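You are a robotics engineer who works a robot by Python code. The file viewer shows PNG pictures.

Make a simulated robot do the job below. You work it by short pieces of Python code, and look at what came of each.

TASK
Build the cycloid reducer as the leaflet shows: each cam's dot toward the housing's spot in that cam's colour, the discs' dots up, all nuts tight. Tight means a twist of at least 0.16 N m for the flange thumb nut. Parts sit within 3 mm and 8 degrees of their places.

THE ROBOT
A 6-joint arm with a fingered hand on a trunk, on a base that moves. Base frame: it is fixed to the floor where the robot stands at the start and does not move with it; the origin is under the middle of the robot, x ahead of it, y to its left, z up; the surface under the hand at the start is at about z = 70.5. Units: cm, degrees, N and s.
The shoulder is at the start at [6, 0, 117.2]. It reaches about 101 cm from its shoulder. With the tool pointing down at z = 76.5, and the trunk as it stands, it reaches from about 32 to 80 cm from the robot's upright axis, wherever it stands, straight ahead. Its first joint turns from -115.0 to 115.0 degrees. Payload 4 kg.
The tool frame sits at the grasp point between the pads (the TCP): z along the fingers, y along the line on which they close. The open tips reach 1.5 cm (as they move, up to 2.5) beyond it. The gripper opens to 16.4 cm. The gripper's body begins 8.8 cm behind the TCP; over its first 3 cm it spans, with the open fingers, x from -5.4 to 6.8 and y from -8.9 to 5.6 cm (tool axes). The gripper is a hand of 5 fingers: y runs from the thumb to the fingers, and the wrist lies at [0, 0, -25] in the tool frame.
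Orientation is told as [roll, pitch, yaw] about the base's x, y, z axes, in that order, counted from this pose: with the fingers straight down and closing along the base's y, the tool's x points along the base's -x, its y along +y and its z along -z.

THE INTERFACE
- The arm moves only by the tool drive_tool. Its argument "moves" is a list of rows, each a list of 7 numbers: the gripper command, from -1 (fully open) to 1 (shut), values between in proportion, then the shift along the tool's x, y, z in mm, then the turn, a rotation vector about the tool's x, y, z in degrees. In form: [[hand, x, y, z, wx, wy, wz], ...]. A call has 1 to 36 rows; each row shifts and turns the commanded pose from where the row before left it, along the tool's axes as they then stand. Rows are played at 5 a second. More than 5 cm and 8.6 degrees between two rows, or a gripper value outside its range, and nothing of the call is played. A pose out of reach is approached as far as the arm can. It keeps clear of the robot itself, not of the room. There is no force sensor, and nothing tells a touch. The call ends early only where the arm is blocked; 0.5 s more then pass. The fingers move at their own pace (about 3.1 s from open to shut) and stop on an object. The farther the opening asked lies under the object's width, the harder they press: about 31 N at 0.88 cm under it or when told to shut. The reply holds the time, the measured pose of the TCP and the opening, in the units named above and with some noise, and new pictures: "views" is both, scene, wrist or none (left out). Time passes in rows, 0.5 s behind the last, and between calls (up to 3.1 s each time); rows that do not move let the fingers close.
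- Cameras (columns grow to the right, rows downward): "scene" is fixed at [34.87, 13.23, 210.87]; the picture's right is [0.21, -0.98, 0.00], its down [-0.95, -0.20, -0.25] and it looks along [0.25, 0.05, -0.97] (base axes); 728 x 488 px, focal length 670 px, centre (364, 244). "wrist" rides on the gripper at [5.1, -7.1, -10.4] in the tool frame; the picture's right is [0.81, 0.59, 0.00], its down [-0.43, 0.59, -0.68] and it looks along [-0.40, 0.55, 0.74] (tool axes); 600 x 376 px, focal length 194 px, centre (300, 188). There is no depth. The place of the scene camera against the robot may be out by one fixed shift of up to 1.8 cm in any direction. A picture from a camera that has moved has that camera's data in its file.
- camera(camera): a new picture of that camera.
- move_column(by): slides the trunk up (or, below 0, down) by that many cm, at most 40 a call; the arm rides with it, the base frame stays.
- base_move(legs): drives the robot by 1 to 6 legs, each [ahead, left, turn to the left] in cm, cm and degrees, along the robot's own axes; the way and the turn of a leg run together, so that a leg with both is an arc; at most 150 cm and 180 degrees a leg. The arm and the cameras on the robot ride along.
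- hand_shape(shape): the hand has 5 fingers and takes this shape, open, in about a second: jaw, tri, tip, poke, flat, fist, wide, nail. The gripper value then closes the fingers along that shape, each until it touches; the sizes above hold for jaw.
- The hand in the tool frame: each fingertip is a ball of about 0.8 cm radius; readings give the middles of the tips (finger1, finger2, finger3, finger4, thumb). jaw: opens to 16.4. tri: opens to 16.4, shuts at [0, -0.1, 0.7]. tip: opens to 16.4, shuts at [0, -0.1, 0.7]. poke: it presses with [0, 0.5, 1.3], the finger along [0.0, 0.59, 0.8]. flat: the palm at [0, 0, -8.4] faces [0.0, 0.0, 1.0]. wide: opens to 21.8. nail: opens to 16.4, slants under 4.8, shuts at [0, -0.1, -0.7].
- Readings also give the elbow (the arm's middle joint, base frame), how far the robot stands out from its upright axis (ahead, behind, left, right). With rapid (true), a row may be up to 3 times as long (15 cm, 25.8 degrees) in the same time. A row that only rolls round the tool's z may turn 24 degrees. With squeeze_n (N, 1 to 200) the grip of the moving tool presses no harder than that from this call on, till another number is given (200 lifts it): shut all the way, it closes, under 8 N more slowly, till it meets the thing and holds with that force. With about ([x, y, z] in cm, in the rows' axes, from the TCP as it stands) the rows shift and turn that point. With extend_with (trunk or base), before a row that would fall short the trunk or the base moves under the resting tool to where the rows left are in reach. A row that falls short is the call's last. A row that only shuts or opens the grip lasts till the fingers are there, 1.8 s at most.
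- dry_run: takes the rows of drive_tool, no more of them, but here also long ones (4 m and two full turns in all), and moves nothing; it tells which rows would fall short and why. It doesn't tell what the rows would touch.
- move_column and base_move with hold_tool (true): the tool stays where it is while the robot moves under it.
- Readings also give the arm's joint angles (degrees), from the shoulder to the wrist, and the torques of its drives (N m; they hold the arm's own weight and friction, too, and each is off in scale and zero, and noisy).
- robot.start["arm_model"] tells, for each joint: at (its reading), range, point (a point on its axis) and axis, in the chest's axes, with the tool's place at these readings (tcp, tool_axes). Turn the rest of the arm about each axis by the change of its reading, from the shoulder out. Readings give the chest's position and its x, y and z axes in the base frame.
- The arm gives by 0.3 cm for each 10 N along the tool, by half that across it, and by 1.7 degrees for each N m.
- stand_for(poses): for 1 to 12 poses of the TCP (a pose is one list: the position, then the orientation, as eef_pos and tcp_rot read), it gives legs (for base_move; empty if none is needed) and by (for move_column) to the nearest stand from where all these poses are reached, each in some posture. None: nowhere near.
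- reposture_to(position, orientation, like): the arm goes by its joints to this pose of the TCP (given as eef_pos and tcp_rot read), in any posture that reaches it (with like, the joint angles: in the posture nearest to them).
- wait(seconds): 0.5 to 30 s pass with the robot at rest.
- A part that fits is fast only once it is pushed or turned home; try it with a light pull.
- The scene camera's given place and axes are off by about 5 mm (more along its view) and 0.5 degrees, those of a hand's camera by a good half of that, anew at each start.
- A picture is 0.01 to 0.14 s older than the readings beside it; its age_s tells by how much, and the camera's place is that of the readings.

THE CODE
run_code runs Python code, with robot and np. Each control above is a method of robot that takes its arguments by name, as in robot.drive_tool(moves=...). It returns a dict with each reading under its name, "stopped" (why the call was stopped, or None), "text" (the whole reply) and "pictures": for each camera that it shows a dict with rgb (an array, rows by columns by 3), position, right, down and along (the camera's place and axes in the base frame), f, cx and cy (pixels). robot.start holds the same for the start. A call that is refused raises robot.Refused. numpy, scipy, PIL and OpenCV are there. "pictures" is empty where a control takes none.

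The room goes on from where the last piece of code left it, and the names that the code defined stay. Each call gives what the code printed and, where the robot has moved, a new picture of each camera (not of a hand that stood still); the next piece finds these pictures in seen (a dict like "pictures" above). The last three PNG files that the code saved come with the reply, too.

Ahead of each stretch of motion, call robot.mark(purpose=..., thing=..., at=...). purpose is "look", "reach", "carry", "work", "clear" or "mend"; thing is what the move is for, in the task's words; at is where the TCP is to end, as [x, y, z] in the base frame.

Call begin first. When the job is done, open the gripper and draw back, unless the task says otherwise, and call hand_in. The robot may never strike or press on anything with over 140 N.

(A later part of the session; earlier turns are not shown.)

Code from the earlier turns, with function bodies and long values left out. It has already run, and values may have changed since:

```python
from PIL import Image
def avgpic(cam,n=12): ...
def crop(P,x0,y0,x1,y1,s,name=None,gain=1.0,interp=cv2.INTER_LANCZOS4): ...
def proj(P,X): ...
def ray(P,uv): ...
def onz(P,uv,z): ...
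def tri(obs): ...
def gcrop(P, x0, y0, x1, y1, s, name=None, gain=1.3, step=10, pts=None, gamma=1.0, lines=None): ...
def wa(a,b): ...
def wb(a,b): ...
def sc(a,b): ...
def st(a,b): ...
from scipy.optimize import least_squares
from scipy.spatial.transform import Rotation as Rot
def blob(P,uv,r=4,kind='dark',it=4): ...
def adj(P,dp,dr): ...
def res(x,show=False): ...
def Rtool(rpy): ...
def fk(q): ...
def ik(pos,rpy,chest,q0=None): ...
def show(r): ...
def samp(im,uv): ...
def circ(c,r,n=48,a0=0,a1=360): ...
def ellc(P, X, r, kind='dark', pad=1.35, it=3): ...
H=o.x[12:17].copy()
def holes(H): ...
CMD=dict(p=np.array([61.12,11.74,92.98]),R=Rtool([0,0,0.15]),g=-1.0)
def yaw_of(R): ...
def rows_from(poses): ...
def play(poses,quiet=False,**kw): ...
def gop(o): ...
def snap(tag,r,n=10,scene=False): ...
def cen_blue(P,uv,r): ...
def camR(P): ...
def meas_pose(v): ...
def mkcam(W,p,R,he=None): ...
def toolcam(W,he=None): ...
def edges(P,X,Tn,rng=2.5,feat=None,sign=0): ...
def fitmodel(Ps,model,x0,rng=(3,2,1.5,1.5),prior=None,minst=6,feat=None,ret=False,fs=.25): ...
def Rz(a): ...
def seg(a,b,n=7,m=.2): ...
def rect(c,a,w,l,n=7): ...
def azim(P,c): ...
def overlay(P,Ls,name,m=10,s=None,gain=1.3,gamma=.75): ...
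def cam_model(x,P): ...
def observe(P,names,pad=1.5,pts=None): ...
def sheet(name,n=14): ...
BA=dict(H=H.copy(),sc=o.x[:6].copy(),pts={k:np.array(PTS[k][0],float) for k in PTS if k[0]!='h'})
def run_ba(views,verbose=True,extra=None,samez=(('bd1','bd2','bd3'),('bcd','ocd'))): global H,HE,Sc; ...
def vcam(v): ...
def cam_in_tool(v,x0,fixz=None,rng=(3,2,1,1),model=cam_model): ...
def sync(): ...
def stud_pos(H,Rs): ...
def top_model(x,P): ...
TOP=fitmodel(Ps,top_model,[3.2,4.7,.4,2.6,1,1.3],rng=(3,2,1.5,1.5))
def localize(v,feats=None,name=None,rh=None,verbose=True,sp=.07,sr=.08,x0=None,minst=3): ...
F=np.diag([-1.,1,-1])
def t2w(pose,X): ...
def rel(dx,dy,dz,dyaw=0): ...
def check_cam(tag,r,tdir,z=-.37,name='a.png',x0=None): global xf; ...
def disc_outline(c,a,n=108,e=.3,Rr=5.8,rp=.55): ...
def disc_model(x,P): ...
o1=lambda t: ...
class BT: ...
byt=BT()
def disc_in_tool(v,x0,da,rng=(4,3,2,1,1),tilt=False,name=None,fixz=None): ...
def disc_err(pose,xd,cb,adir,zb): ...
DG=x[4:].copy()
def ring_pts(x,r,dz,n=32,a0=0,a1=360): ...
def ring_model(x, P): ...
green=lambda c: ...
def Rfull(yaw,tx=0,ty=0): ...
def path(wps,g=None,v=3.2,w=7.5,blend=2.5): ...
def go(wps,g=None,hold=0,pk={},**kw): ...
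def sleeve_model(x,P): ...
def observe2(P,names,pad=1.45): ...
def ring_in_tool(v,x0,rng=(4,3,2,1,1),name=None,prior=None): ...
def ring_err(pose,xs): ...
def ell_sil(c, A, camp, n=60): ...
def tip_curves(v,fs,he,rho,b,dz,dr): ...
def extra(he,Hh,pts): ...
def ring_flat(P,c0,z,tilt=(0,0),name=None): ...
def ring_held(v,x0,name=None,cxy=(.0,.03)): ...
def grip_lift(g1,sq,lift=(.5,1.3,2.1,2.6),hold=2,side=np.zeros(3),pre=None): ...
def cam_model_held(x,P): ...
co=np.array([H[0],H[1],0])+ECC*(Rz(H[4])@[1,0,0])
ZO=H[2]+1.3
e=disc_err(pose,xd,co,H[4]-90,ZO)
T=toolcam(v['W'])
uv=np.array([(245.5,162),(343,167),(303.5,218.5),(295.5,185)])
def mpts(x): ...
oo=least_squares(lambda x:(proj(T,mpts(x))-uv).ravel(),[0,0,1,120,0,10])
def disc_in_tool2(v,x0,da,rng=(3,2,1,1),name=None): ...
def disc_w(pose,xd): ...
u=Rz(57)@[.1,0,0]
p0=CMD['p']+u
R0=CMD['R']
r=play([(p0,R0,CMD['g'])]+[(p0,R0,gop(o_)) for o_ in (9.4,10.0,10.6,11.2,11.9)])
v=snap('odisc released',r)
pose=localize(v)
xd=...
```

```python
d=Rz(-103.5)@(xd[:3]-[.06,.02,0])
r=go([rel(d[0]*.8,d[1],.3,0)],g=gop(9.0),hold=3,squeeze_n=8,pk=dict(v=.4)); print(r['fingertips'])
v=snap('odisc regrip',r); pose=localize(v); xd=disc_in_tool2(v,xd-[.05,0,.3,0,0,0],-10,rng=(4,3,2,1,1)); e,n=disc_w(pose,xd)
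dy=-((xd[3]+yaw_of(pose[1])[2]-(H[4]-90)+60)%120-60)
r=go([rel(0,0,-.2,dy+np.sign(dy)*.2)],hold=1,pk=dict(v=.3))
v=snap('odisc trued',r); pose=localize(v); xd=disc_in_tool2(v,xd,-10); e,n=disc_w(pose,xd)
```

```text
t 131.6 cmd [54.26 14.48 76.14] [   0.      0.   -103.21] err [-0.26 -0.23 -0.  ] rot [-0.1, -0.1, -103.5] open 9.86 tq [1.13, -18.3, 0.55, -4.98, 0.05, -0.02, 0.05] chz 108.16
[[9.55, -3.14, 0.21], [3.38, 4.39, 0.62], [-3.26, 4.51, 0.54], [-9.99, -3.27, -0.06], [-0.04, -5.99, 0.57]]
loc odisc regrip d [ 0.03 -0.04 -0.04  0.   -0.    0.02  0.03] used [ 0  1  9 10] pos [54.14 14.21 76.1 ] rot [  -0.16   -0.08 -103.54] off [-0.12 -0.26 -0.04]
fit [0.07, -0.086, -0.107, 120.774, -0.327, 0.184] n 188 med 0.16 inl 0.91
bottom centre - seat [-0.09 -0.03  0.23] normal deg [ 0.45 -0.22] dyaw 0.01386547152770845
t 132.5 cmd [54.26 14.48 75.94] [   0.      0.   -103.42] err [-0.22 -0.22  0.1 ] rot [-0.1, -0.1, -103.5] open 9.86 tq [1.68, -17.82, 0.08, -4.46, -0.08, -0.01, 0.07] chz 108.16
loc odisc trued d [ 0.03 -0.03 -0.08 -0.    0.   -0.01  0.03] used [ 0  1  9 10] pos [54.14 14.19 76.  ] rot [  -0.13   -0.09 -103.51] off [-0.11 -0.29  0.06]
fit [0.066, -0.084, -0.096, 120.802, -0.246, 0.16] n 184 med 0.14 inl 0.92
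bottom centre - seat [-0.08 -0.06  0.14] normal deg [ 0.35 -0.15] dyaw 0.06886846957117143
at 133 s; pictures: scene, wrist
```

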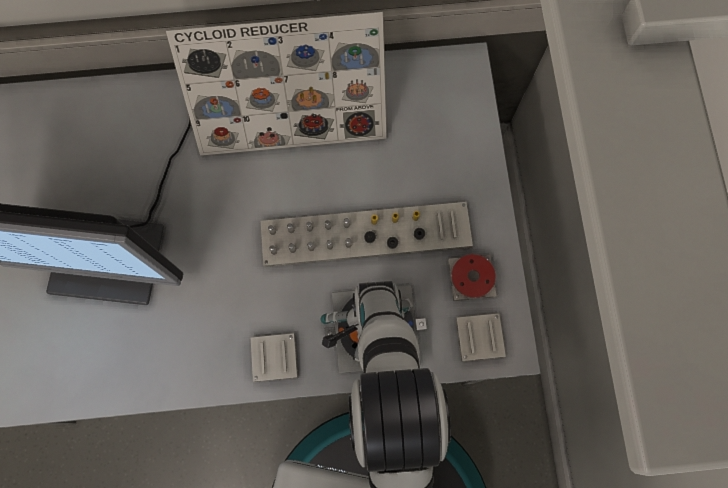

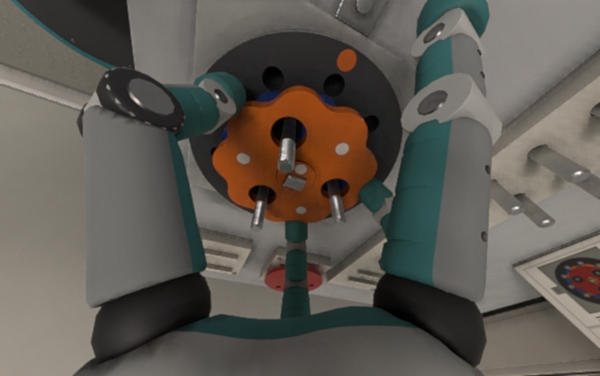

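```python
robot.mark(purpose='clear',thing='orange disc',at=[54.1,14.2,81])
r=go([rel(0,0,.05)],g=gop(11.6),hold=0,quiet=True)
v=snap('odisc done',r); pose=localize(v); xd=disc_in_tool2(v,xd,-10); e,n=disc_w(pose,xd)
ODX=t2w(pose,xd[:3]); ODA=xd[3]+yaw_of(pose[1])[2]; print(ODX,ODA)
OFF=np.array([-.17,-.28,.08]); PSI=-103
sl=BA['pts']['sl1']; robot.mark(purpose='reach',thing='sleeve 1',at=[sl[0],sl[1],75.4])
c=sl-OFF
r=go([rel(0,0,5.3),(c[0]-1,c[1],81,PSI),(c[0],c[1],77.6,PSI)],g=lambda p,s: gop(2.8) if (p[2]>80.6 or p[0]>58) else gop(11.6),hold=2,pk=dict(v=2.6,blend=1.8)); print(r['fingertips'])
v=snap('sl1 hover',r); p,R=meas_pose(v); print(p-v['cp'])
SG=np.array([.65,.39,3.0])
def cyl_curves(x,P,G,held=False):
    ro,ri,h=G; R=Rot.from_rotvec(np.radians([x[3],x[4],0])).as_matrix(); c=x[:3]; d=R.T@(P['position']-c); az=np.degrees(np.arctan2(d[1],d[0]))
    o=np.zeros(3)
    if held: zs=[np.linspace(-h+.2,-h+1.0,7),np.linspace(-h+.2,-1.0,10)]
    else: zs=[np.linspace(-h+.25,-.3,9)]*2
    L=[circ(o-[0,0,h],ro,12,az-70,az+70)]+[Rz(az+s)@[ro,0,0]+z_[:,None]*[0,0,1] for s,z_ in zip((87,-87),zs)]
    if ri: L.append(circ(o,ri,16))
    L.append(circ(o,ro,10,az+115,az+245))
    return [l@R.T+c for l in L]
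T=toolcam(v['W']); x0=np.r_[(R@F).T@(sl-p),0,0]
xs=fitmodel(T,lambda x,P:cyl_curves(x,P,SG),x0,rng=(4,3,2,1,1),prior=lambda x:np.r_[(x[2]-x0[2])*30,x[3:]*10]); overlay(T,cyl_curves(xs,T,SG),'a.png',m=30); print(x0)
```

```text
loc odisc done d [ 0.03 -0.03 -0.07 -0.    0.01  0.01  0.03] used [ 0  1  9 10] pos [54.14 14.17 76.02] rot [  -0.15   -0.1  -103.5 ] off [-0.12 -0.3   0.03]
fit [0.049, -0.077, -0.125, 120.848, -0.099, 0.199] n 191 med 0.17 inl 0.91
bottom centre - seat [-0.08 -0.05  0.14] normal deg [ 0.21 -0.15] dyaw 0.12853393866433294
[54.05 14.15 75.9 ] 17.349074830030446
t 137.6 cmd [76.85 19.07 77.6 ] [   0.    0. -103.] err [-0.13 -0.28 -0.04] rot [-0.2, -0.3, -102.9] open 2.69 tq [1.52, -27.21, -0.1, -7.76, 0.02, -0.03, 0.08] chz 108.22
[[11.35, -3.71, -1.11], [1.3, 1.71, 0.62], [-1.33, 1.79, 0.73], [-10.91, -3.47, -0.67], [-0.06, -2.22, 0.71]]
[-0.04 -0.26 -0.04]
fit [0.053, -0.097, -2.323, -0.003, 0.002] n 50 med 0.24 inl 0.82
[ 0.04 -0.12 -2.33  0.    0.  ]
at 138 s; pictures: scene, wrist, a.png
```

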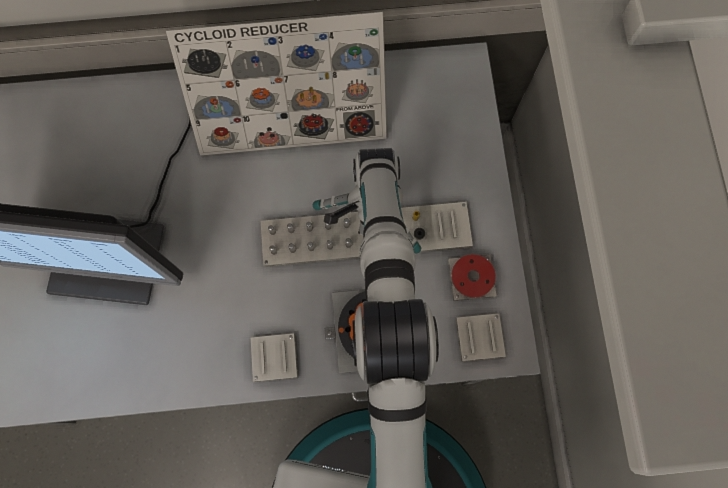

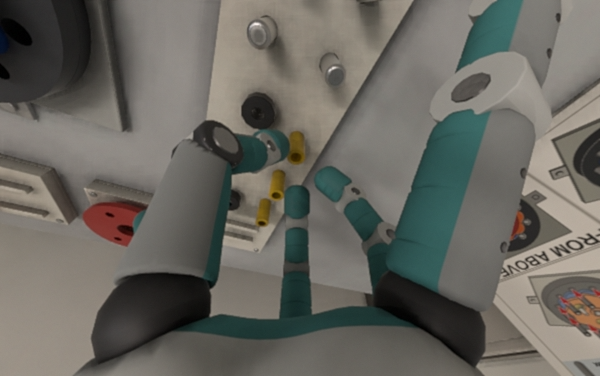

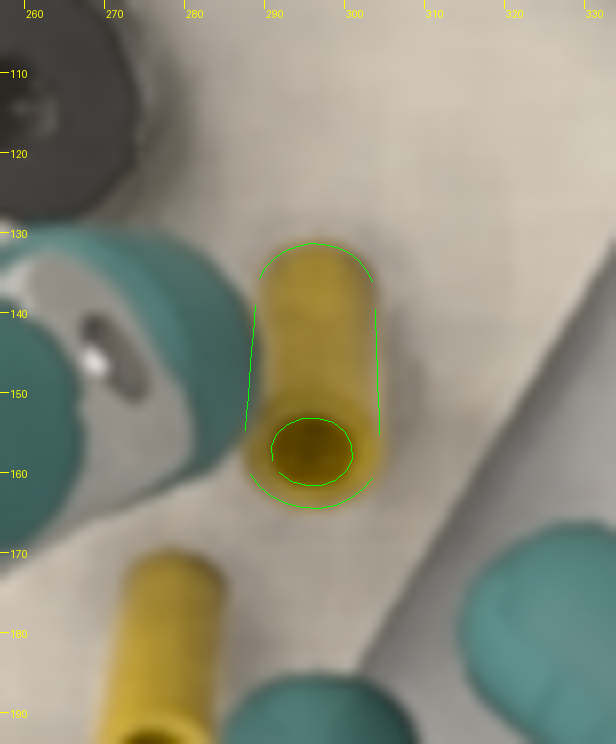

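```python
d=Rz(PSI)@xs[:3]
r=go([rel(d[0],d[1],-.8),rel(d[0],d[1],xs[2]+.12-.08)],hold=0,pk=dict(v=.9,blend=.4))
v=snap('sl1 low',r); p,R=meas_pose(v); T=toolcam(v['W']); z0=sl[2]-p[2]
xs=fitmodel(T,lambda x,P:cyl_curves(x,P,SG),[0,0,z0,0,0],rng=(4,3,2,1,1),prior=lambda x:np.r_[(x[2]-z0)*30,x[3:]*10]); print(z0)
```

```text
t 139.2 cmd [76.74 19.04 75.32] [   0.    0. -103.] err [-0.14 -0.3  -0.07] rot [-0.2, -0.3, -102.9] open 2.69 tq [1.16, -27.67, 0.12, -7.32, 0.0, -0.08, 0.06] chz 108.22
fit [-0.097, 0.027, -0.083, -0.002, 0.004] n 44 med 0.31 inl 0.68
-0.08668875952933774
at 139 s; pictures: scene, wrist
```

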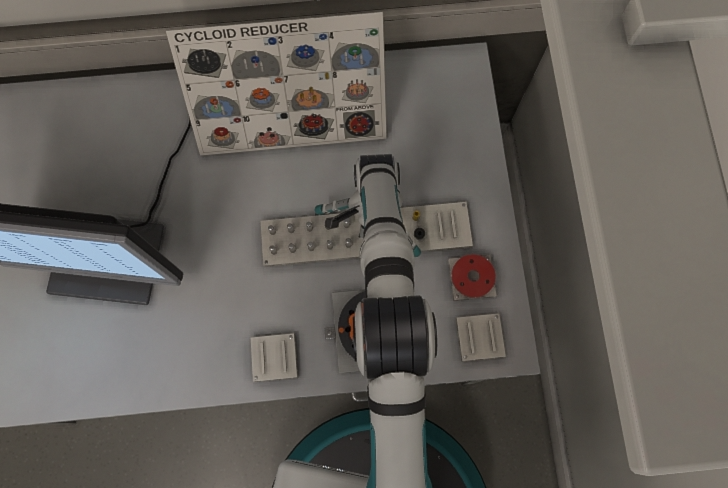

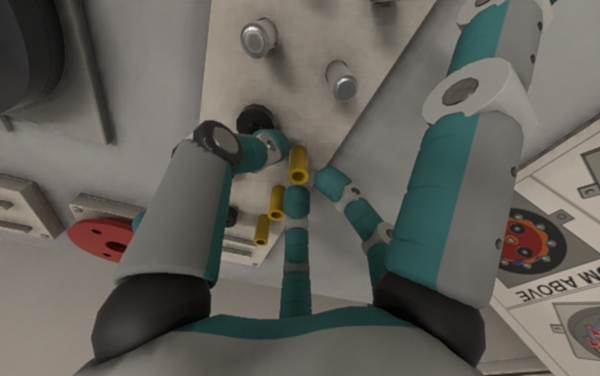

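```python
r=grip_lift(1.0,8,lift=(.5,1.3,2.3,3.2),hold=1)
v=snap('sl1 lift',r); T=toolcam(v['W'])
I=Image.new('RGB',(1500,800)); I.paste(gcrop(byt['sl1 low']['W'],270,130,330,195,12,None,1.4,gamma=.8,lines=[proj(T,l) for l in cyl_curves(xs,T,SG)]),(0,0)); I.paste(gcrop(T,270,130,330,195,12,None,1.4,gamma=.8),(750,0)); I.save('a.png')
```

```text
t 141.7 cmd [76.74 19.04 78.52] [   0.    0. -103.] err [-0.17 -0.05 -0.1 ] rot [-0.1, -0.3, -102.9] open 1.12 tq [1.64, -25.98, 0.12, -7.63, 0.09, 0.04, 0.12] chz 108.22
[[9.7, -3.1, 0.17], [0.63, 1.05, 0.66], [-0.8, 1.12, 0.62], [-9.41, -3.03, 0.31], [0.06, -1.23, 0.61]]
at 142 s; pictures: scene, wrist, a.png
```

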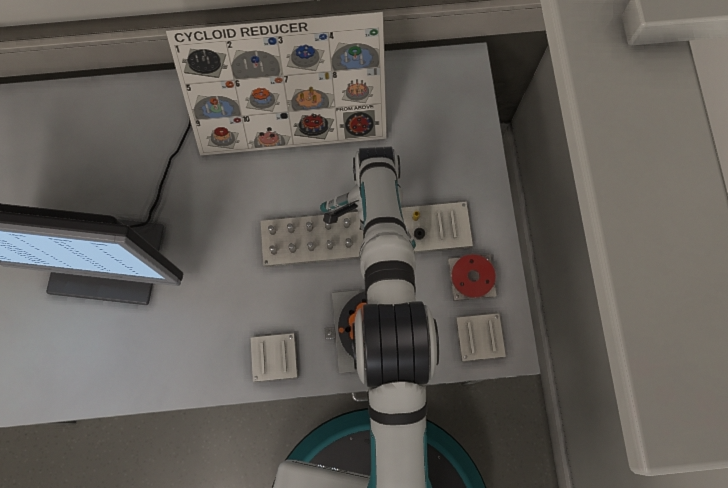

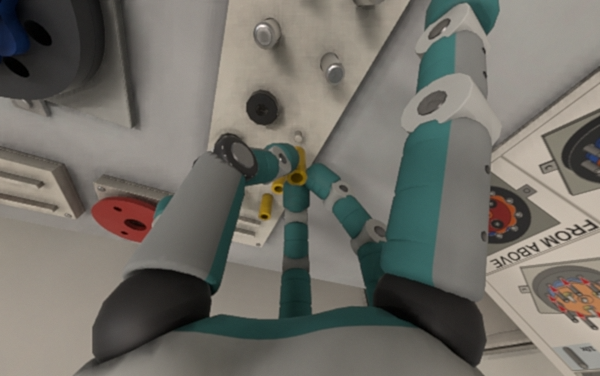

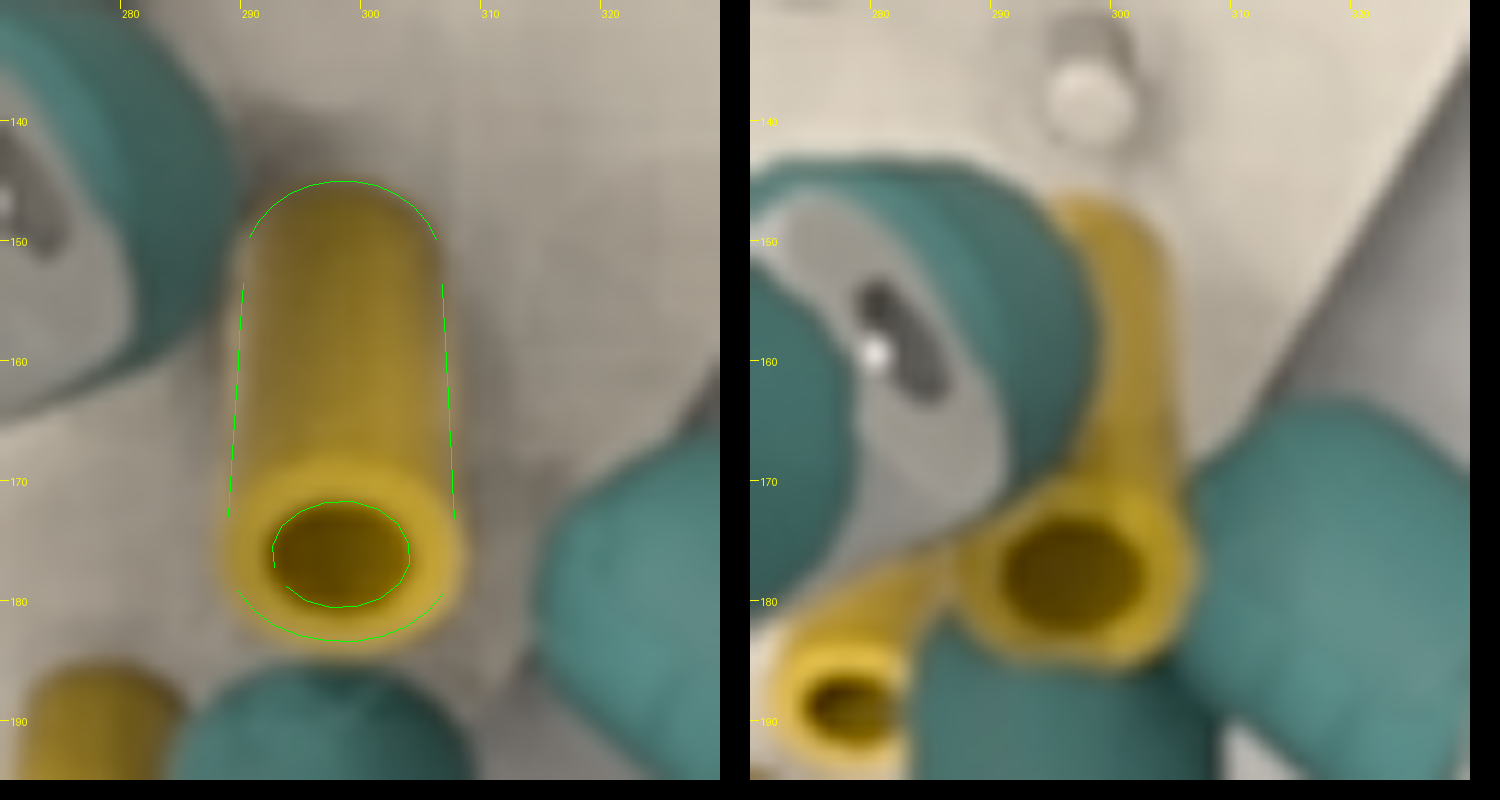

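```python
yellow=lambda c: 1.0*(.5*(c[...,0]+c[...,1])-c[...,2])
def sleeve_fit(v,x0,G,held,prior,name=None,freeG=False,rng=(3,2,1,1)):
    T=toolcam(v['W']); x=np.r_[x0,G] if freeG else np.array(x0,float)
    def m(x):
        ro,ri,h=x[5:] if freeG else G; R=Rot.from_rotvec(np.radians([x[3],x[4],0])).as_matrix(); c=x[:3]; az=234.5; o=np.zeros(3)
        side=lambda s,z0,z1,n: Rz(az+s)@[ro,0,0]+np.linspace(z0,z1,n)[:,None]*[0,0,1]
        if held: A=[circ(o-[0,0,h],ro,12,az-80,az+10),side(-87,-h+.2,-1.0,12)]
        else: A=[circ(o-[0,0,h],ro,14,az-75,az+75),side(-87,-h+.2,-.3,10),side(87,-h+.2,-.3,10)]
        return [l@R.T+c for l in A],[circ(o,ri,20)@R.T+c]
    for rg in rng:
        ob=[]
        for Ls,ft in zip(m(x),(yellow,lambda c:c[...,:2].mean(-1))):
            u,n,s=edges(T,np.concatenate(Ls),np.concatenate([np.gradient(L,axis=0) for L in Ls]),rg,ft); ob.append((u,n,s>4))
        f=lambda x: np.concatenate([((proj(T,np.concatenate(Ls))-u)*n).sum(1)[ok] for Ls,(u,n,ok) in zip(m(x),ob)]+[prior(x)])
        x=least_squares(f,x,loss='cauchy',f_scale=.4).x
    print('sleeve',np.round(x,3).tolist(),'med',np.median(abs(f(x))).round(2))
    if name: overlay(T,m(x)[0]+m(x)[1],name,m=12)
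    return x
x=sleeve_fit(byt['sl1 low'],[-.09,.03,z0,0,0],SG,False,lambda x:np.r_[(x[2]-z0)*30,x[3:5]*10],'b.png',True); SG=x[5:].copy()
def sleeve_held(v,z,name=None,x0=None):
    x=sleeve_fit(v,[0,0,z,0,0] if x0 is None else x0,SG,True,lambda x:np.r_[(x[2]-z)*30,x[3:5]*.03],name)
    b=x[:3]+Rot.from_rotvec(np.radians([x[3],x[4],0])).as_matrix()@[0,0,-SG[2]]; print('bottom in hand',b); return x,b
xs,b=sleeve_held(v,z0+.03,'a.png')
```

```text
sleeve [-0.059, 0.039, -0.087, -0.008, -0.01, 0.661, 0.409, 2.971] med 0.16
sleeve [0.068, 0.072, -0.055, -1.763, -0.475] med 0.18
bottom in hand [ 0.09 -0.02 -3.02]
at 142 s; pictures: b.png, a.png
```

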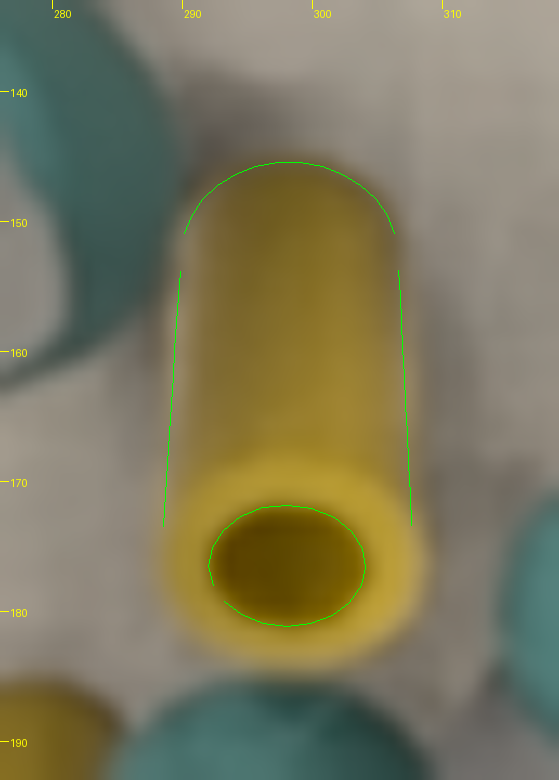

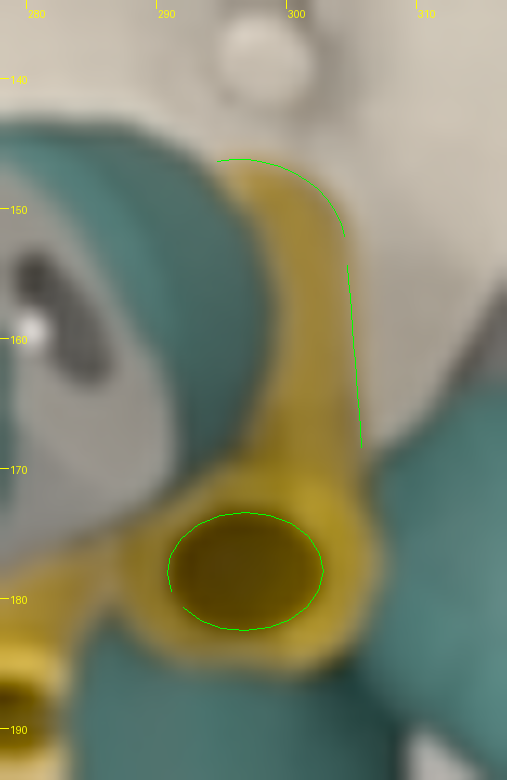

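```python
ST=stud_pos(H,TOP[0])+[0,0,TOP[1]]; print(ST)
def over_stud(k,b,gap=.3):
    t=ST[k]+[0,0,gap]-Rz(CMD['yaw'])@b-OFF
    return go([rel(0,0,max(83.0-CMD['p'][2],.1)),(t[0],t[1],83.0,CMD['yaw']),(*t,CMD['yaw'])],hold=1,pk=dict(v=2.8,blend=1.6))
def sleeve_check(tag,r,k,z,name='a.png'):
    global xs,b,pose,v
    v=snap(tag,r); pose=localize(v); xs,b=sleeve_held(v,z,x0=xs); e=t2w(pose,b)-ST[k]; print('foot - stud top',e)
    P=vcam(v); az=azim(P,ST[k]); L=[ST[k]+Rz(az+s)@[.39,0,0]+np.linspace(-2.2,-.1,3)[:,None]*[0,0,1] for s in(90,-90)]
    gcrop(P,265,110,335,195,9,name,1.4,gamma=.75,lines=[proj(P,l) for l in L]); return e
OFF=np.array([-.15,-.28,.06]); ZS=z0+.03
robot.mark(purpose='carry',thing='sleeve 1',at=[ST[0][0],ST[0][1],77.4])
r=over_stud(0,b); e=sleeve_check('sl1 over',r,0,ZS)
```

```text
[[57.16 14.84 78.76]
 [51.94 16.02 78.76]
 [53.52 10.91 78.76]]
t 144.3 cmd [57.35 15.2  82.02] [   0.    0. -103.] err [-0.14 -0.29  0.12] rot [-0.2, -0.3, -103.0] open 1.12 tq [1.19, -18.16, 0.27, -6.06, 0.03, 0.06, 0.14] chz 108.18
loc sl1 over d [ 0.02  0.04 -0.02  0.01  0.    0.01  0.03] used [ 0  1  9 10] pos [57.32 14.97 82.12] rot [  -0.26   -0.26 -103.  ] off [-0.03 -0.23  0.1 ]
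sleeve [0.071, 0.083, -0.055, -1.074, 0.935] med 0.17
bottom in hand [ 0.02  0.03 -3.02]
foot - stud top [0.16 0.1  0.34]
at 144 s; pictures: scene, wrist, a.png
```

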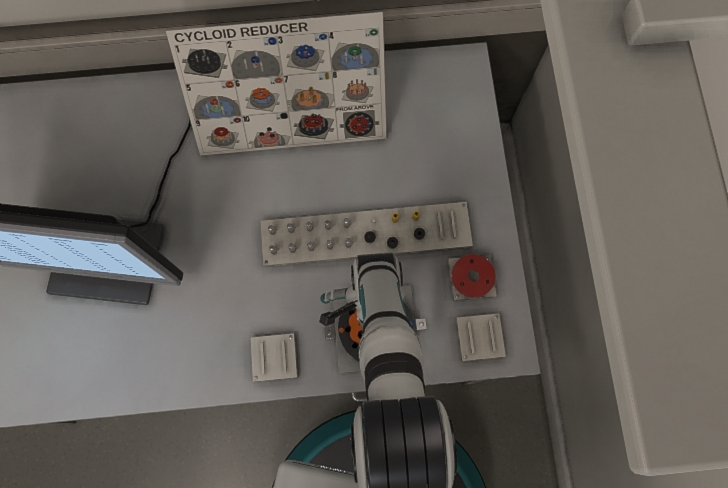

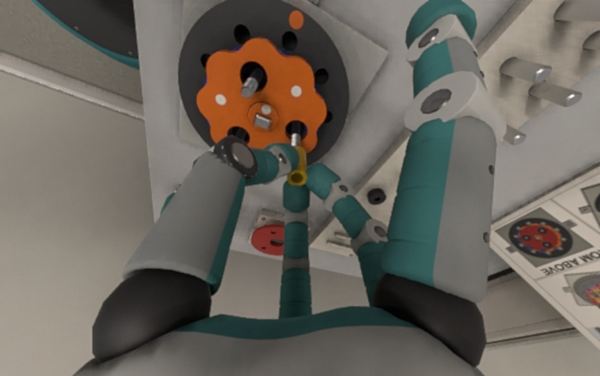

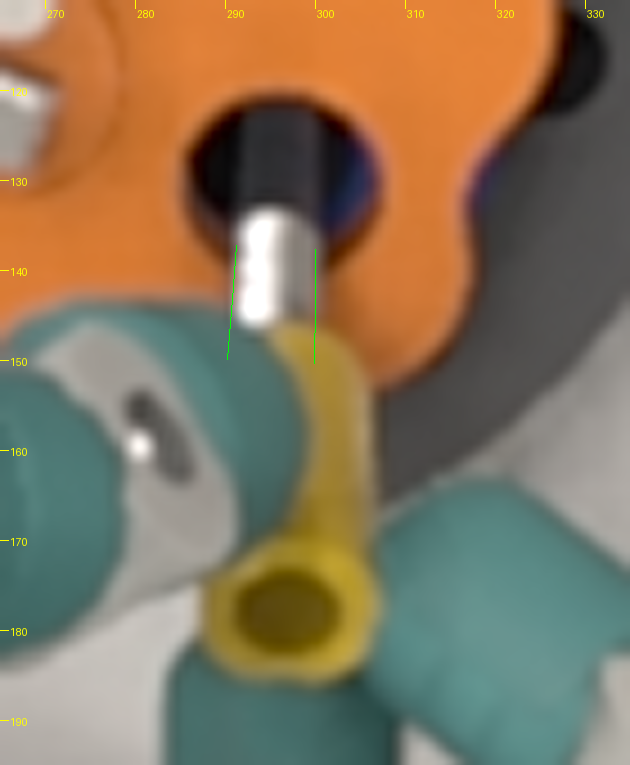

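```python
r=go([rel(-.14,-.08,-.22)],hold=1,pk=dict(v=.35)); e=sleeve_check('sl1 at',r,0,ZS)
```

```text
t 145.2 cmd [57.21 15.12 81.8 ] [   0.    0. -103.] err [-0.23 -0.14  0.05] rot [-0.1, -0.3, -102.9] open 1.12 tq [1.83, -17.51, 0.16, -6.04, 0.12, -0.16, 0.09] chz 108.18
loc sl1 at d [-0.04 -0.07  0.02 -0.01  0.02 -0.02  0.03] used [ 0  1  9 10] pos [57.07 14.88 81.86] rot [  -0.16   -0.28 -102.96] off [-0.14 -0.24  0.06]
sleeve [0.069, 0.082, -0.055, -0.421, 0.482] med 0.13
bottom in hand [ 0.04  0.06 -3.03]
foot - stud top [-0.06 -0.02  0.07]
at 145 s; pictures: scene, wrist, a.png
```

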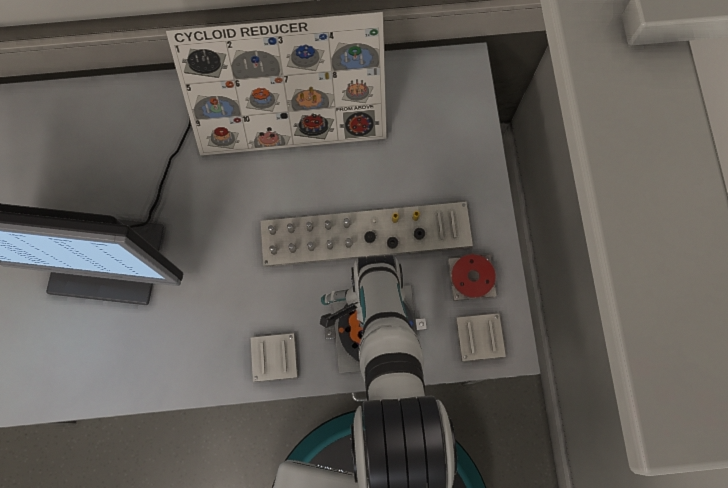

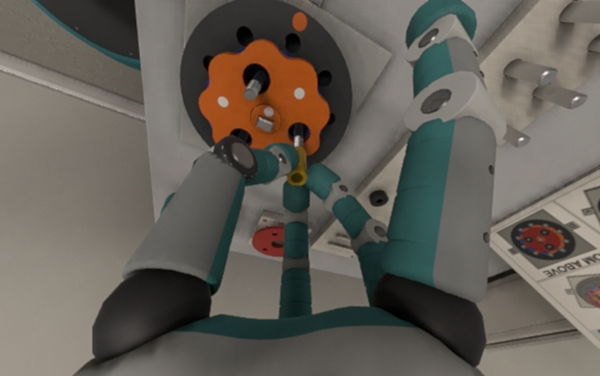

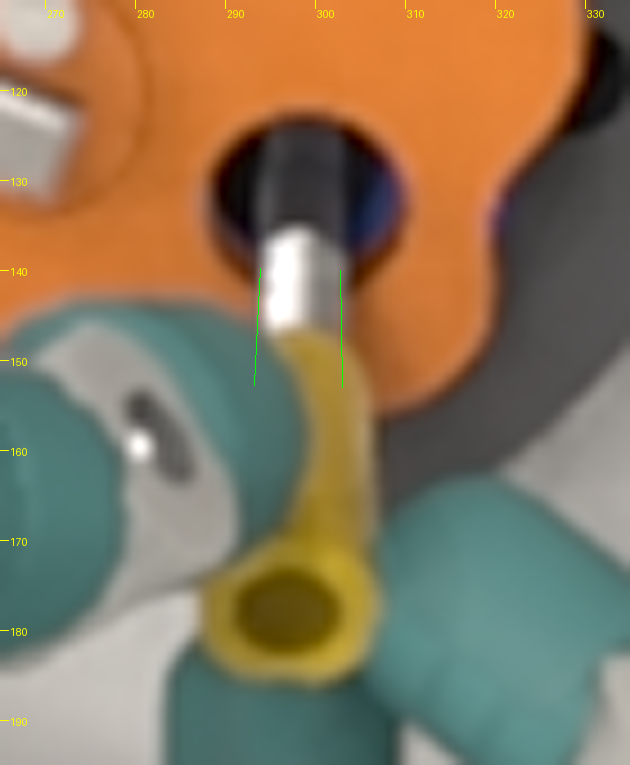

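```python
r=go([rel(.04,.01,-.55)],hold=1,pk=dict(v=.25)); e=sleeve_check('sl1 enter',r,0,ZS)
```

```text
t 146.5 cmd [57.25 15.13 81.25] [   0.    0. -103.] err [-0.01 -0.25 -0.11] rot [-0.2, -0.3, -102.9] open 1.12 tq [0.97, -17.58, 0.2, -5.57, -0.01, -0.08, 0.08] chz 108.18
loc sl1 enter d [-0.08 -0.01  0.02  0.    0.03  0.01  0.03] used [ 0  1  9 10] pos [57.19 14.95 81.23] rot [  -0.26   -0.27 -102.97] off [-0.06 -0.18 -0.02]
sleeve [0.064, 0.084, -0.054, -2.762, -1.091] med 0.18
bottom in hand [ 0.12 -0.06 -3.02]
foot - stud top [-0.08 -0.   -0.55]
at 147 s; pictures: scene, wrist, a.png
```

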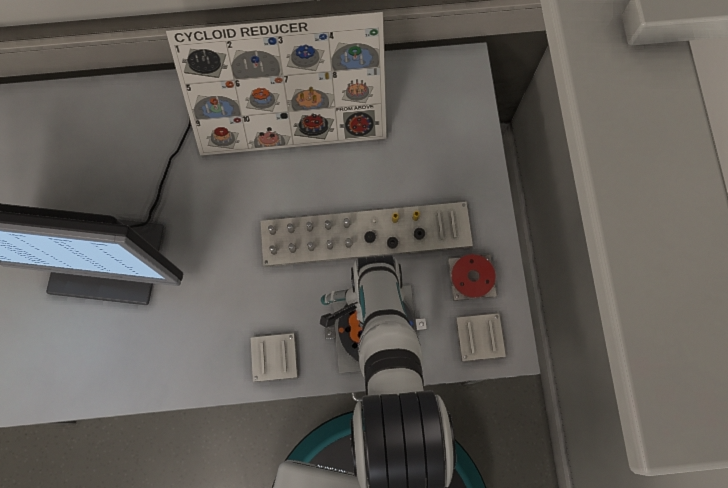

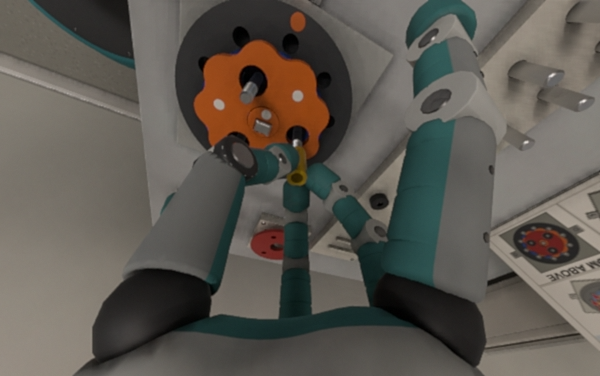

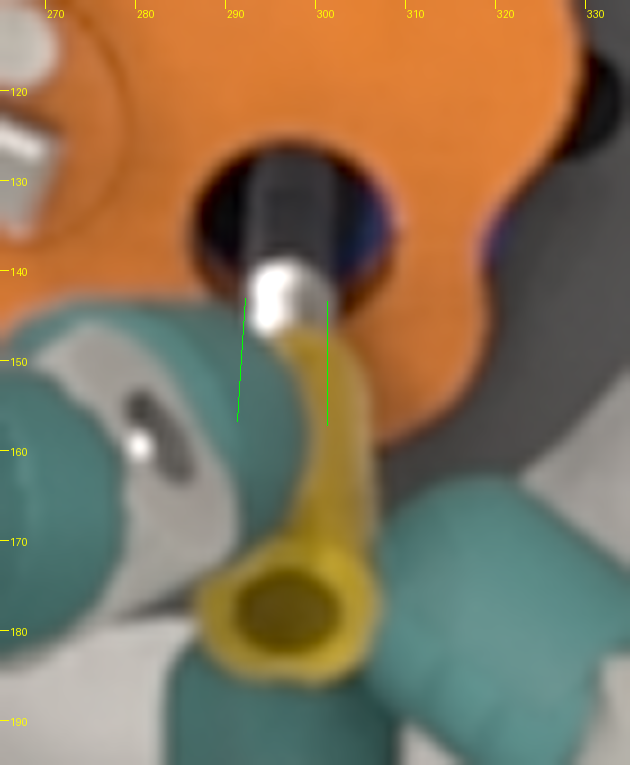

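```python
r=go([rel(-.07,-.02,-1),rel(-.07,-.02,-4.0)],hold=1,pk=dict(v=.8,blend=.3)); e=sleeve_check('sl1 down',r,0,ZS); print(r['fingertips'])
```

```text
t 148.5 cmd [57.18 15.11 77.25] [   0.    0. -103.] err [-0.14 -0.21  0.04] rot [-0.1, -0.3, -102.9] open 1.11 tq [0.51, -18.34, 0.13, -4.28, 0.25, 0.25, 0.04] chz 108.18
loc sl1 down d [-0.03 -0.    0.03  0.01  0.01 -0.01  0.03] used [ 0  1  9 10] pos [57.1  14.95 77.35] rot [  -0.12   -0.23 -102.96] off [-0.08 -0.16  0.09]
sleeve [0.108, 0.119, -0.056, 4.641, -2.917] med 0.17
bottom in hand [ 0.26  0.36 -3.01]
foot - stud top [ 0.22 -0.23 -4.43]
[[8.94, -2.9, 0.48], [0.66, 1.09, 0.62], [-0.8, 1.12, 0.62], [-9.02, -2.9, 0.5], [-0.02, -1.05, 0.65]]
at 149 s; pictures: scene, wrist, a.png
```

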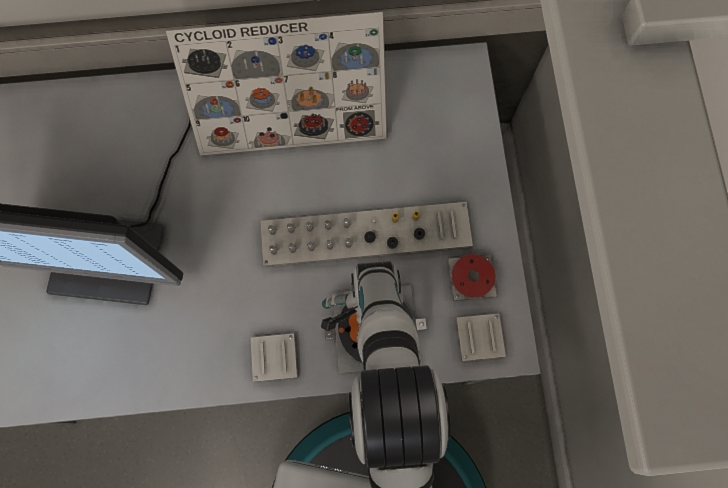

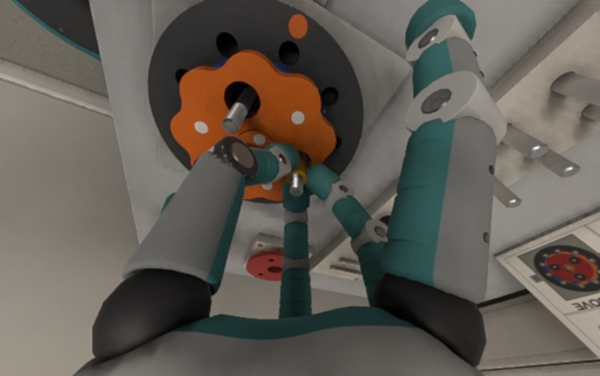

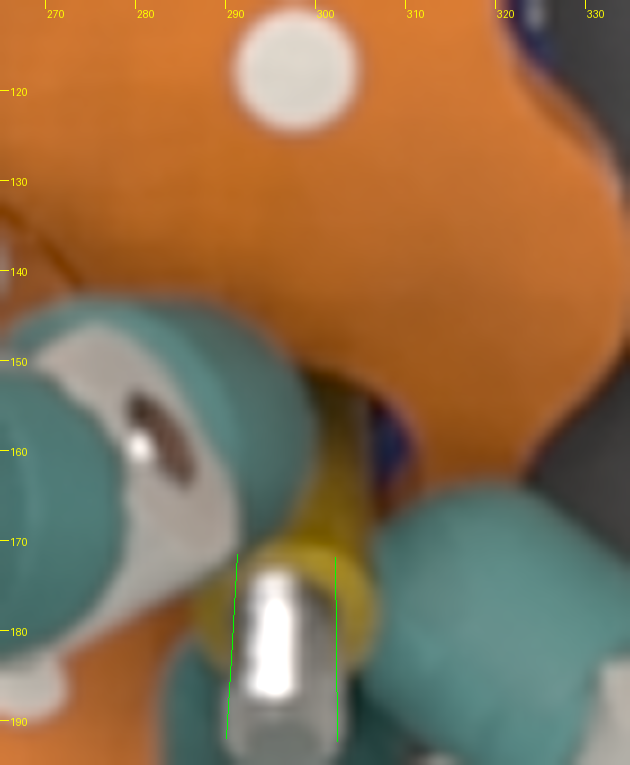

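```python
robot.mark(purpose='clear',thing='sleeve 1',at=[ST[0][0],ST[0][1],81])
r=go([rel(0,0,0)],g=gop(2.3),hold=0); print(r['fingertips'])
def sleeve_seat(tag,r,k,name='a.png'):
    v=snap(tag,r); localize(v); P=vcam(v); c=np.r_[ST[k][:2],H[2]+3.0]
    gcrop(P,265,130,335,205,10,name,1.5,gamma=.75,lines=[proj(P,circ(c,.68,24,azim(P,c)-110,azim(P,c)+110))])
sleeve_seat('sl1 released',r,0)
```

```text
t 150.0 cmd [57.18 15.11 77.25] [   0.    0. -103.] err [-0.21 -0.17  0.11] rot [-0.1, -0.2, -103.0] open 2.18 tq [1.76, -18.05, 0.06, -4.3, -0.02, 0.36, 0.08] chz 108.18
[[9.71, -3.19, 0.0], [1.08, 1.51, 0.66], [-1.11, 1.47, 0.7], [-9.79, -3.16, 0.11], [0.0, -1.67, 0.57]]
loc sl1 released d [ 0.   -0.04 -0.07 -0.01  0.01  0.06  0.03] used [ 0  1  9 10] pos [57.12 14.94 77.29] rot [  -0.16   -0.22 -102.99] off [-0.06 -0.17  0.04]
at 150 s; pictures: scene, wrist, a.png
```

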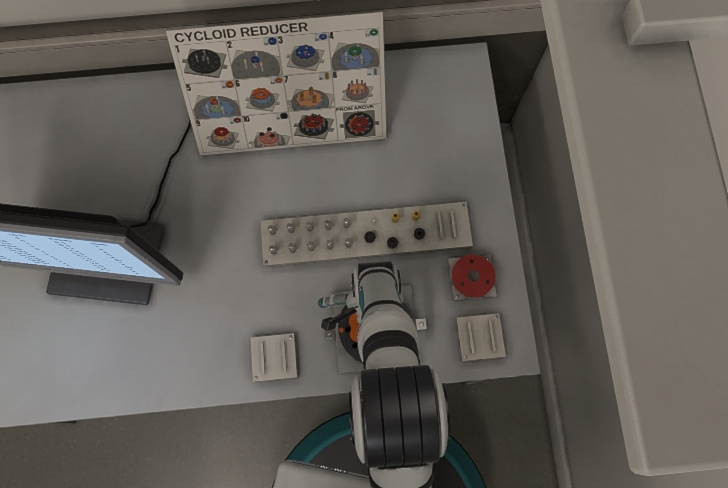

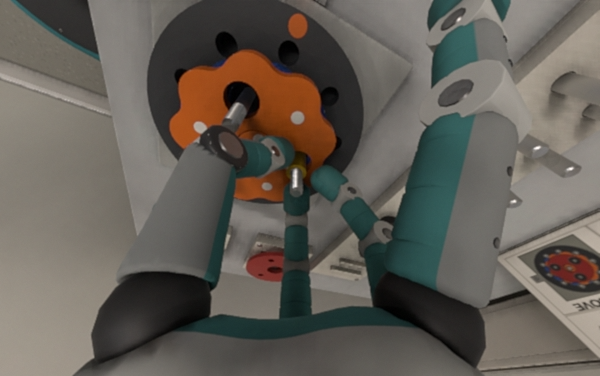

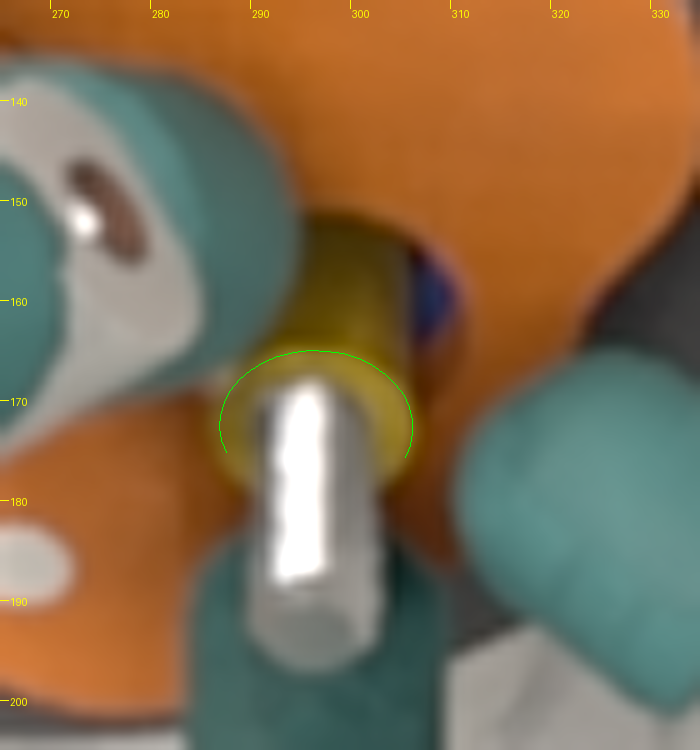

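```python
def chain(*segs):
    """segs: callables that return pose lists, each planned from the end of the one before; played as one stretch"""
    keep=dict(CMD); ps=[]
    for s in segs:
        q,y=s(); ps+=q; CMD.update(p=q[-1][0],R=q[-1][1],g=q[-1][2],yaw=y[0],t=list(y[1:]))
    end=dict(CMD); CMD.update(keep); return ps,end
def run_chain(*segs,**kw):
    ps,end=chain(*segs); r=play(ps,**kw); CMD['yaw']=end['yaw']; CMD['t']=end['t']; return r
def stay(g,n): return [(CMD['p'],CMD['R'],g)]*n,np.r_[CMD['yaw'],CMD['t']]
def fetch_sleeve(key,k,name):
    global xs,ZS,v
    sl=BA['pts'][key]; robot.mark(purpose='reach',thing=name,at=[sl[0],sl[1],75.3]); c=sl-[-.14,-.26,0]
    r=go([rel(0,0,81-CMD['p'][2]),(c[0]-1,c[1],81,PSI),(c[0],c[1],77.2,PSI)],g=lambda p,s: gop(2.8) if s>.3 else CMD['g'],hold=1,pk=dict(v=3,blend=1.2))
    v=snap(key+' hover',r); p,R=meas_pose(v); z=sl[2]-p[2]; x0=np.r_[(R@F).T@(sl-p),0,0]
    x=sleeve_fit(v,x0,SG,False,lambda x:np.r_[(x[2]-z)*30,x[3:5]*10],'b.png',rng=(4,3,2,1,1)); print('expected',x0[:3])
    d=Rz(PSI)@(x[:3]-[0,.03,0]); ZS=-.07
    r=run_chain(lambda:path([rel(d[0],d[1],-.6),rel(d[0],d[1],x[2]+.08)],v=.9,blend=.3),lambda:stay(CMD['g'],1),lambda:stay(1.0,2),lambda:path([rel(0,0,3.2)],v=1.1),squeeze_n=8); print(r['fingertips'])
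    if r['opening']<.6: print('EMPTY'); return None
    v=snap(key+' lift',r); xs,b=sleeve_held(v,ZS)
    robot.mark(purpose='carry',thing=name,at=[ST[k][0],ST[k][1],77.4])
    r=over_stud(k,b,gap=.2); return sleeve_check(key+' over',r,k,ZS)
OFF=np.array([-.08,-.24,.08])
e=fetch_sleeve('sl2',1,'sleeve 2')
```

```text
t 152.6 cmd [78.14 14.78 77.2 ] [   0.    0. -103.] err [-0.17 -0.11  0.11] rot [-0.2, -0.3, -103.0] open 2.84 tq [0.92, -27.31, -0.52, -7.96, 0.02, -0.13, 0.08] chz 108.25
sleeve [-0.015, -0.009, -2.065, 0.003, -0.004] med 0.11
expected [ 0.05 -0.03 -2.06]
t 156.3 cmd [78.1  14.8  78.42] [   0.    0. -103.] err [-0.26 -0.39 -0.01] rot [-0.2, -0.3, -102.9] open 0.99 tq [1.44, -26.06, 0.08, -8.3, 0.02, 0.0, 0.11] chz 108.25
[[9.71, -3.22, 0.13], [0.67, 1.01, 0.63], [-0.83, 1.0, 0.55], [-9.5, -3.06, 0.32], [-0.01, -1.16, 0.65]]
sleeve [0.161, 0.14, -0.067, -0.951, 0.618] med 0.17
bottom in hand [ 0.13  0.09 -3.04]
t 159.4 cmd [51.96 16.41 81.91] [   0.    0. -103.] err [-0.22 -0.24  0.1 ] rot [-0.1, -0.3, -102.9] open 1.0 tq [2.04, -14.97, -0.18, -5.86, 0.12, 0.01, 0.05] chz 108.18
loc sl2 over d [ 0.01 -0.04  0.03 -0.01  0.   -0.02  0.03] used [ 0  1  8  9 10] pos [51.82 16.21 82.03] rot [  -0.11   -0.23 -102.96] off [-0.14 -0.2   0.11]
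sleeve [0.145, 0.15, -0.068, -1.489, 1.022] med 0.11
bottom in hand [ 0.09  0.07 -3.04]
foot - stud top [-0.07  0.07  0.24]
at 159 s; pictures: scene, wrist, b.png, a.png
```

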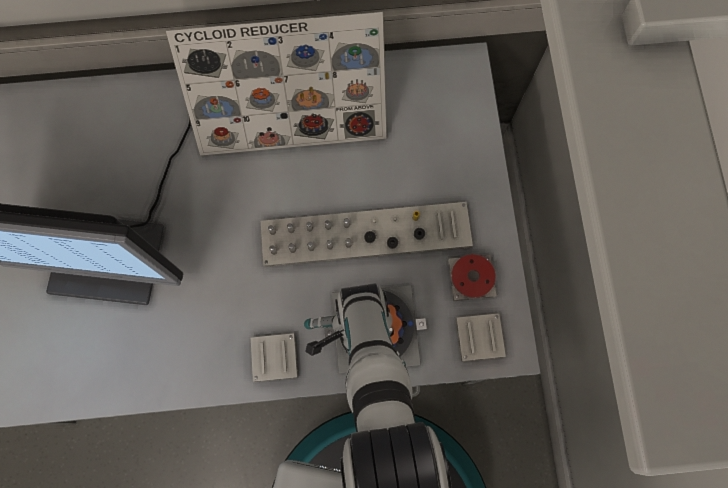

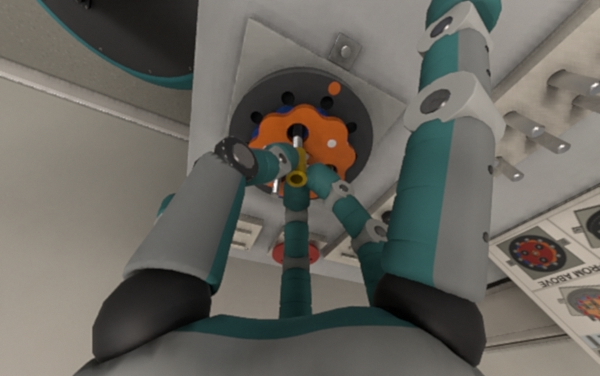

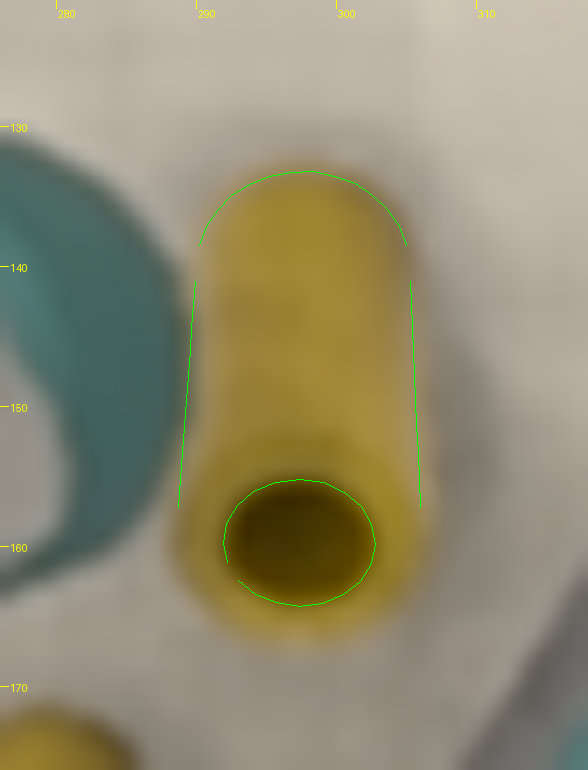

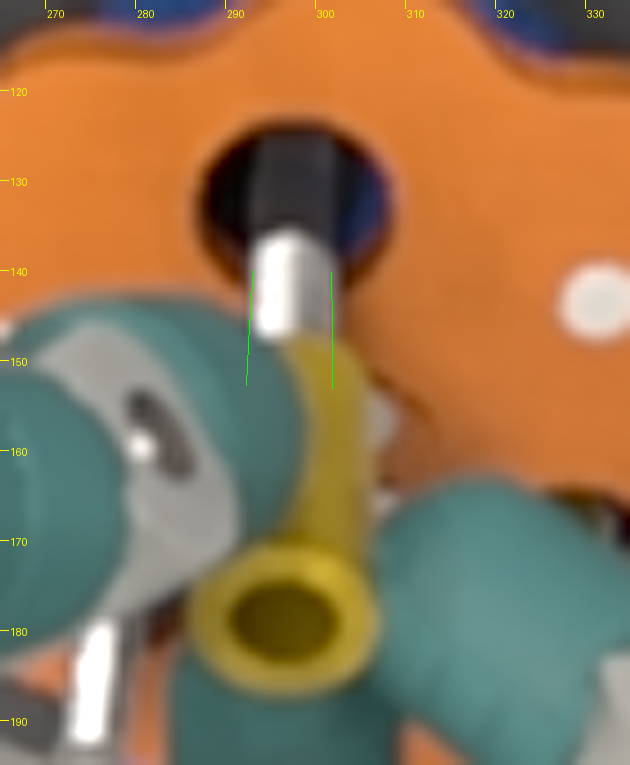

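```python
def sleeve_held(v,z,name=None,x0=None):
    x=sleeve_fit(v,[0,0,z,0,0] if x0 is None else x0,SG,True,lambda x:np.r_[(x[2]-z)*1.5,(x[:2]-[.07,.08])*4,x[3:5]*.03],name)
    b=x[:3]+Rot.from_rotvec(np.radians([x[3],x[4],0])).as_matrix()@[0,0,-SG[2]]; print('bottom in hand',b); return x,b
xs,b=sleeve_held(v,ZS,x0=xs); e=t2w(pose,b)-ST[1]; print(e)
def put_sleeve(key,k,e):
    for it in range(3):
        if np.hypot(*e[:2])<.075: break
        r=go([rel(-e[0]*.85,-e[1]*.85,min(0,.1-e[2]))],hold=1,pk=dict(v=.35)); e=sleeve_check(key+' at',r,k,ZS)
    r=go([rel(-e[0]*.6,-e[1]*.6,-e[2]-.45)],hold=1,pk=dict(v=.25)); return sleeve_check(key+' enter',r,k,ZS)
e=put_sleeve('sl2',1,e)
```

```text
sleeve [0.058, 0.033, 0.112, -1.024, 0.391] med 0.06
bottom in hand [ 0.04 -0.02 -2.86]
[-0.15  0.14  0.41]
t 160.3 cmd [52.09 16.29 81.6 ] [   0.    0. -103.] err [-0.2  -0.19  0.04] rot [-0.2, -0.3, -103.0] open 1.0 tq [1.05, -15.07, -0.11, -4.96, -0.06, -0.13, 0.12] chz 108.18
loc sl2 at d [ 0.04 -0.01  0.06 -0.   -0.    0.    0.03] used [ 0  1  8  9 10] pos [52.01 16.09 81.73] rot [  -0.17   -0.26 -103.03] off [-0.07 -0.2   0.13]
sleeve [0.046, 0.013, 0.137, -1.339, 0.579] med 0.09
bottom in hand [ 0.02 -0.06 -2.83]
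foot - stud top [0.01 0.05 0.14]
t 161.6 cmd [52.08 16.26 81.01] [   0.    0. -103.] err [-0.11 -0.14  0.07] rot [-0.2, -0.3, -102.9] open 1.0 tq [1.93, -15.39, -0.24, -5.73, 0.08, -0.1, 0.04] chz 108.18
loc sl2 enter d [-0.1  -0.04  0.02  0.    0.01 -0.04  0.03] used [ 0  1  8  9 10] pos [51.97 16.01 81.14] rot [  -0.19   -0.3  -103.02] off [-0.11 -0.24  0.14]
sleeve [0.062, 0.037, 0.105, -0.835, 0.838] med 0.08
bottom in hand [ 0.02 -0.01 -2.86]
foot - stud top [ 0.01 -0.04 -0.48]
at 162 s; pictures: scene, wrist, a.png
```

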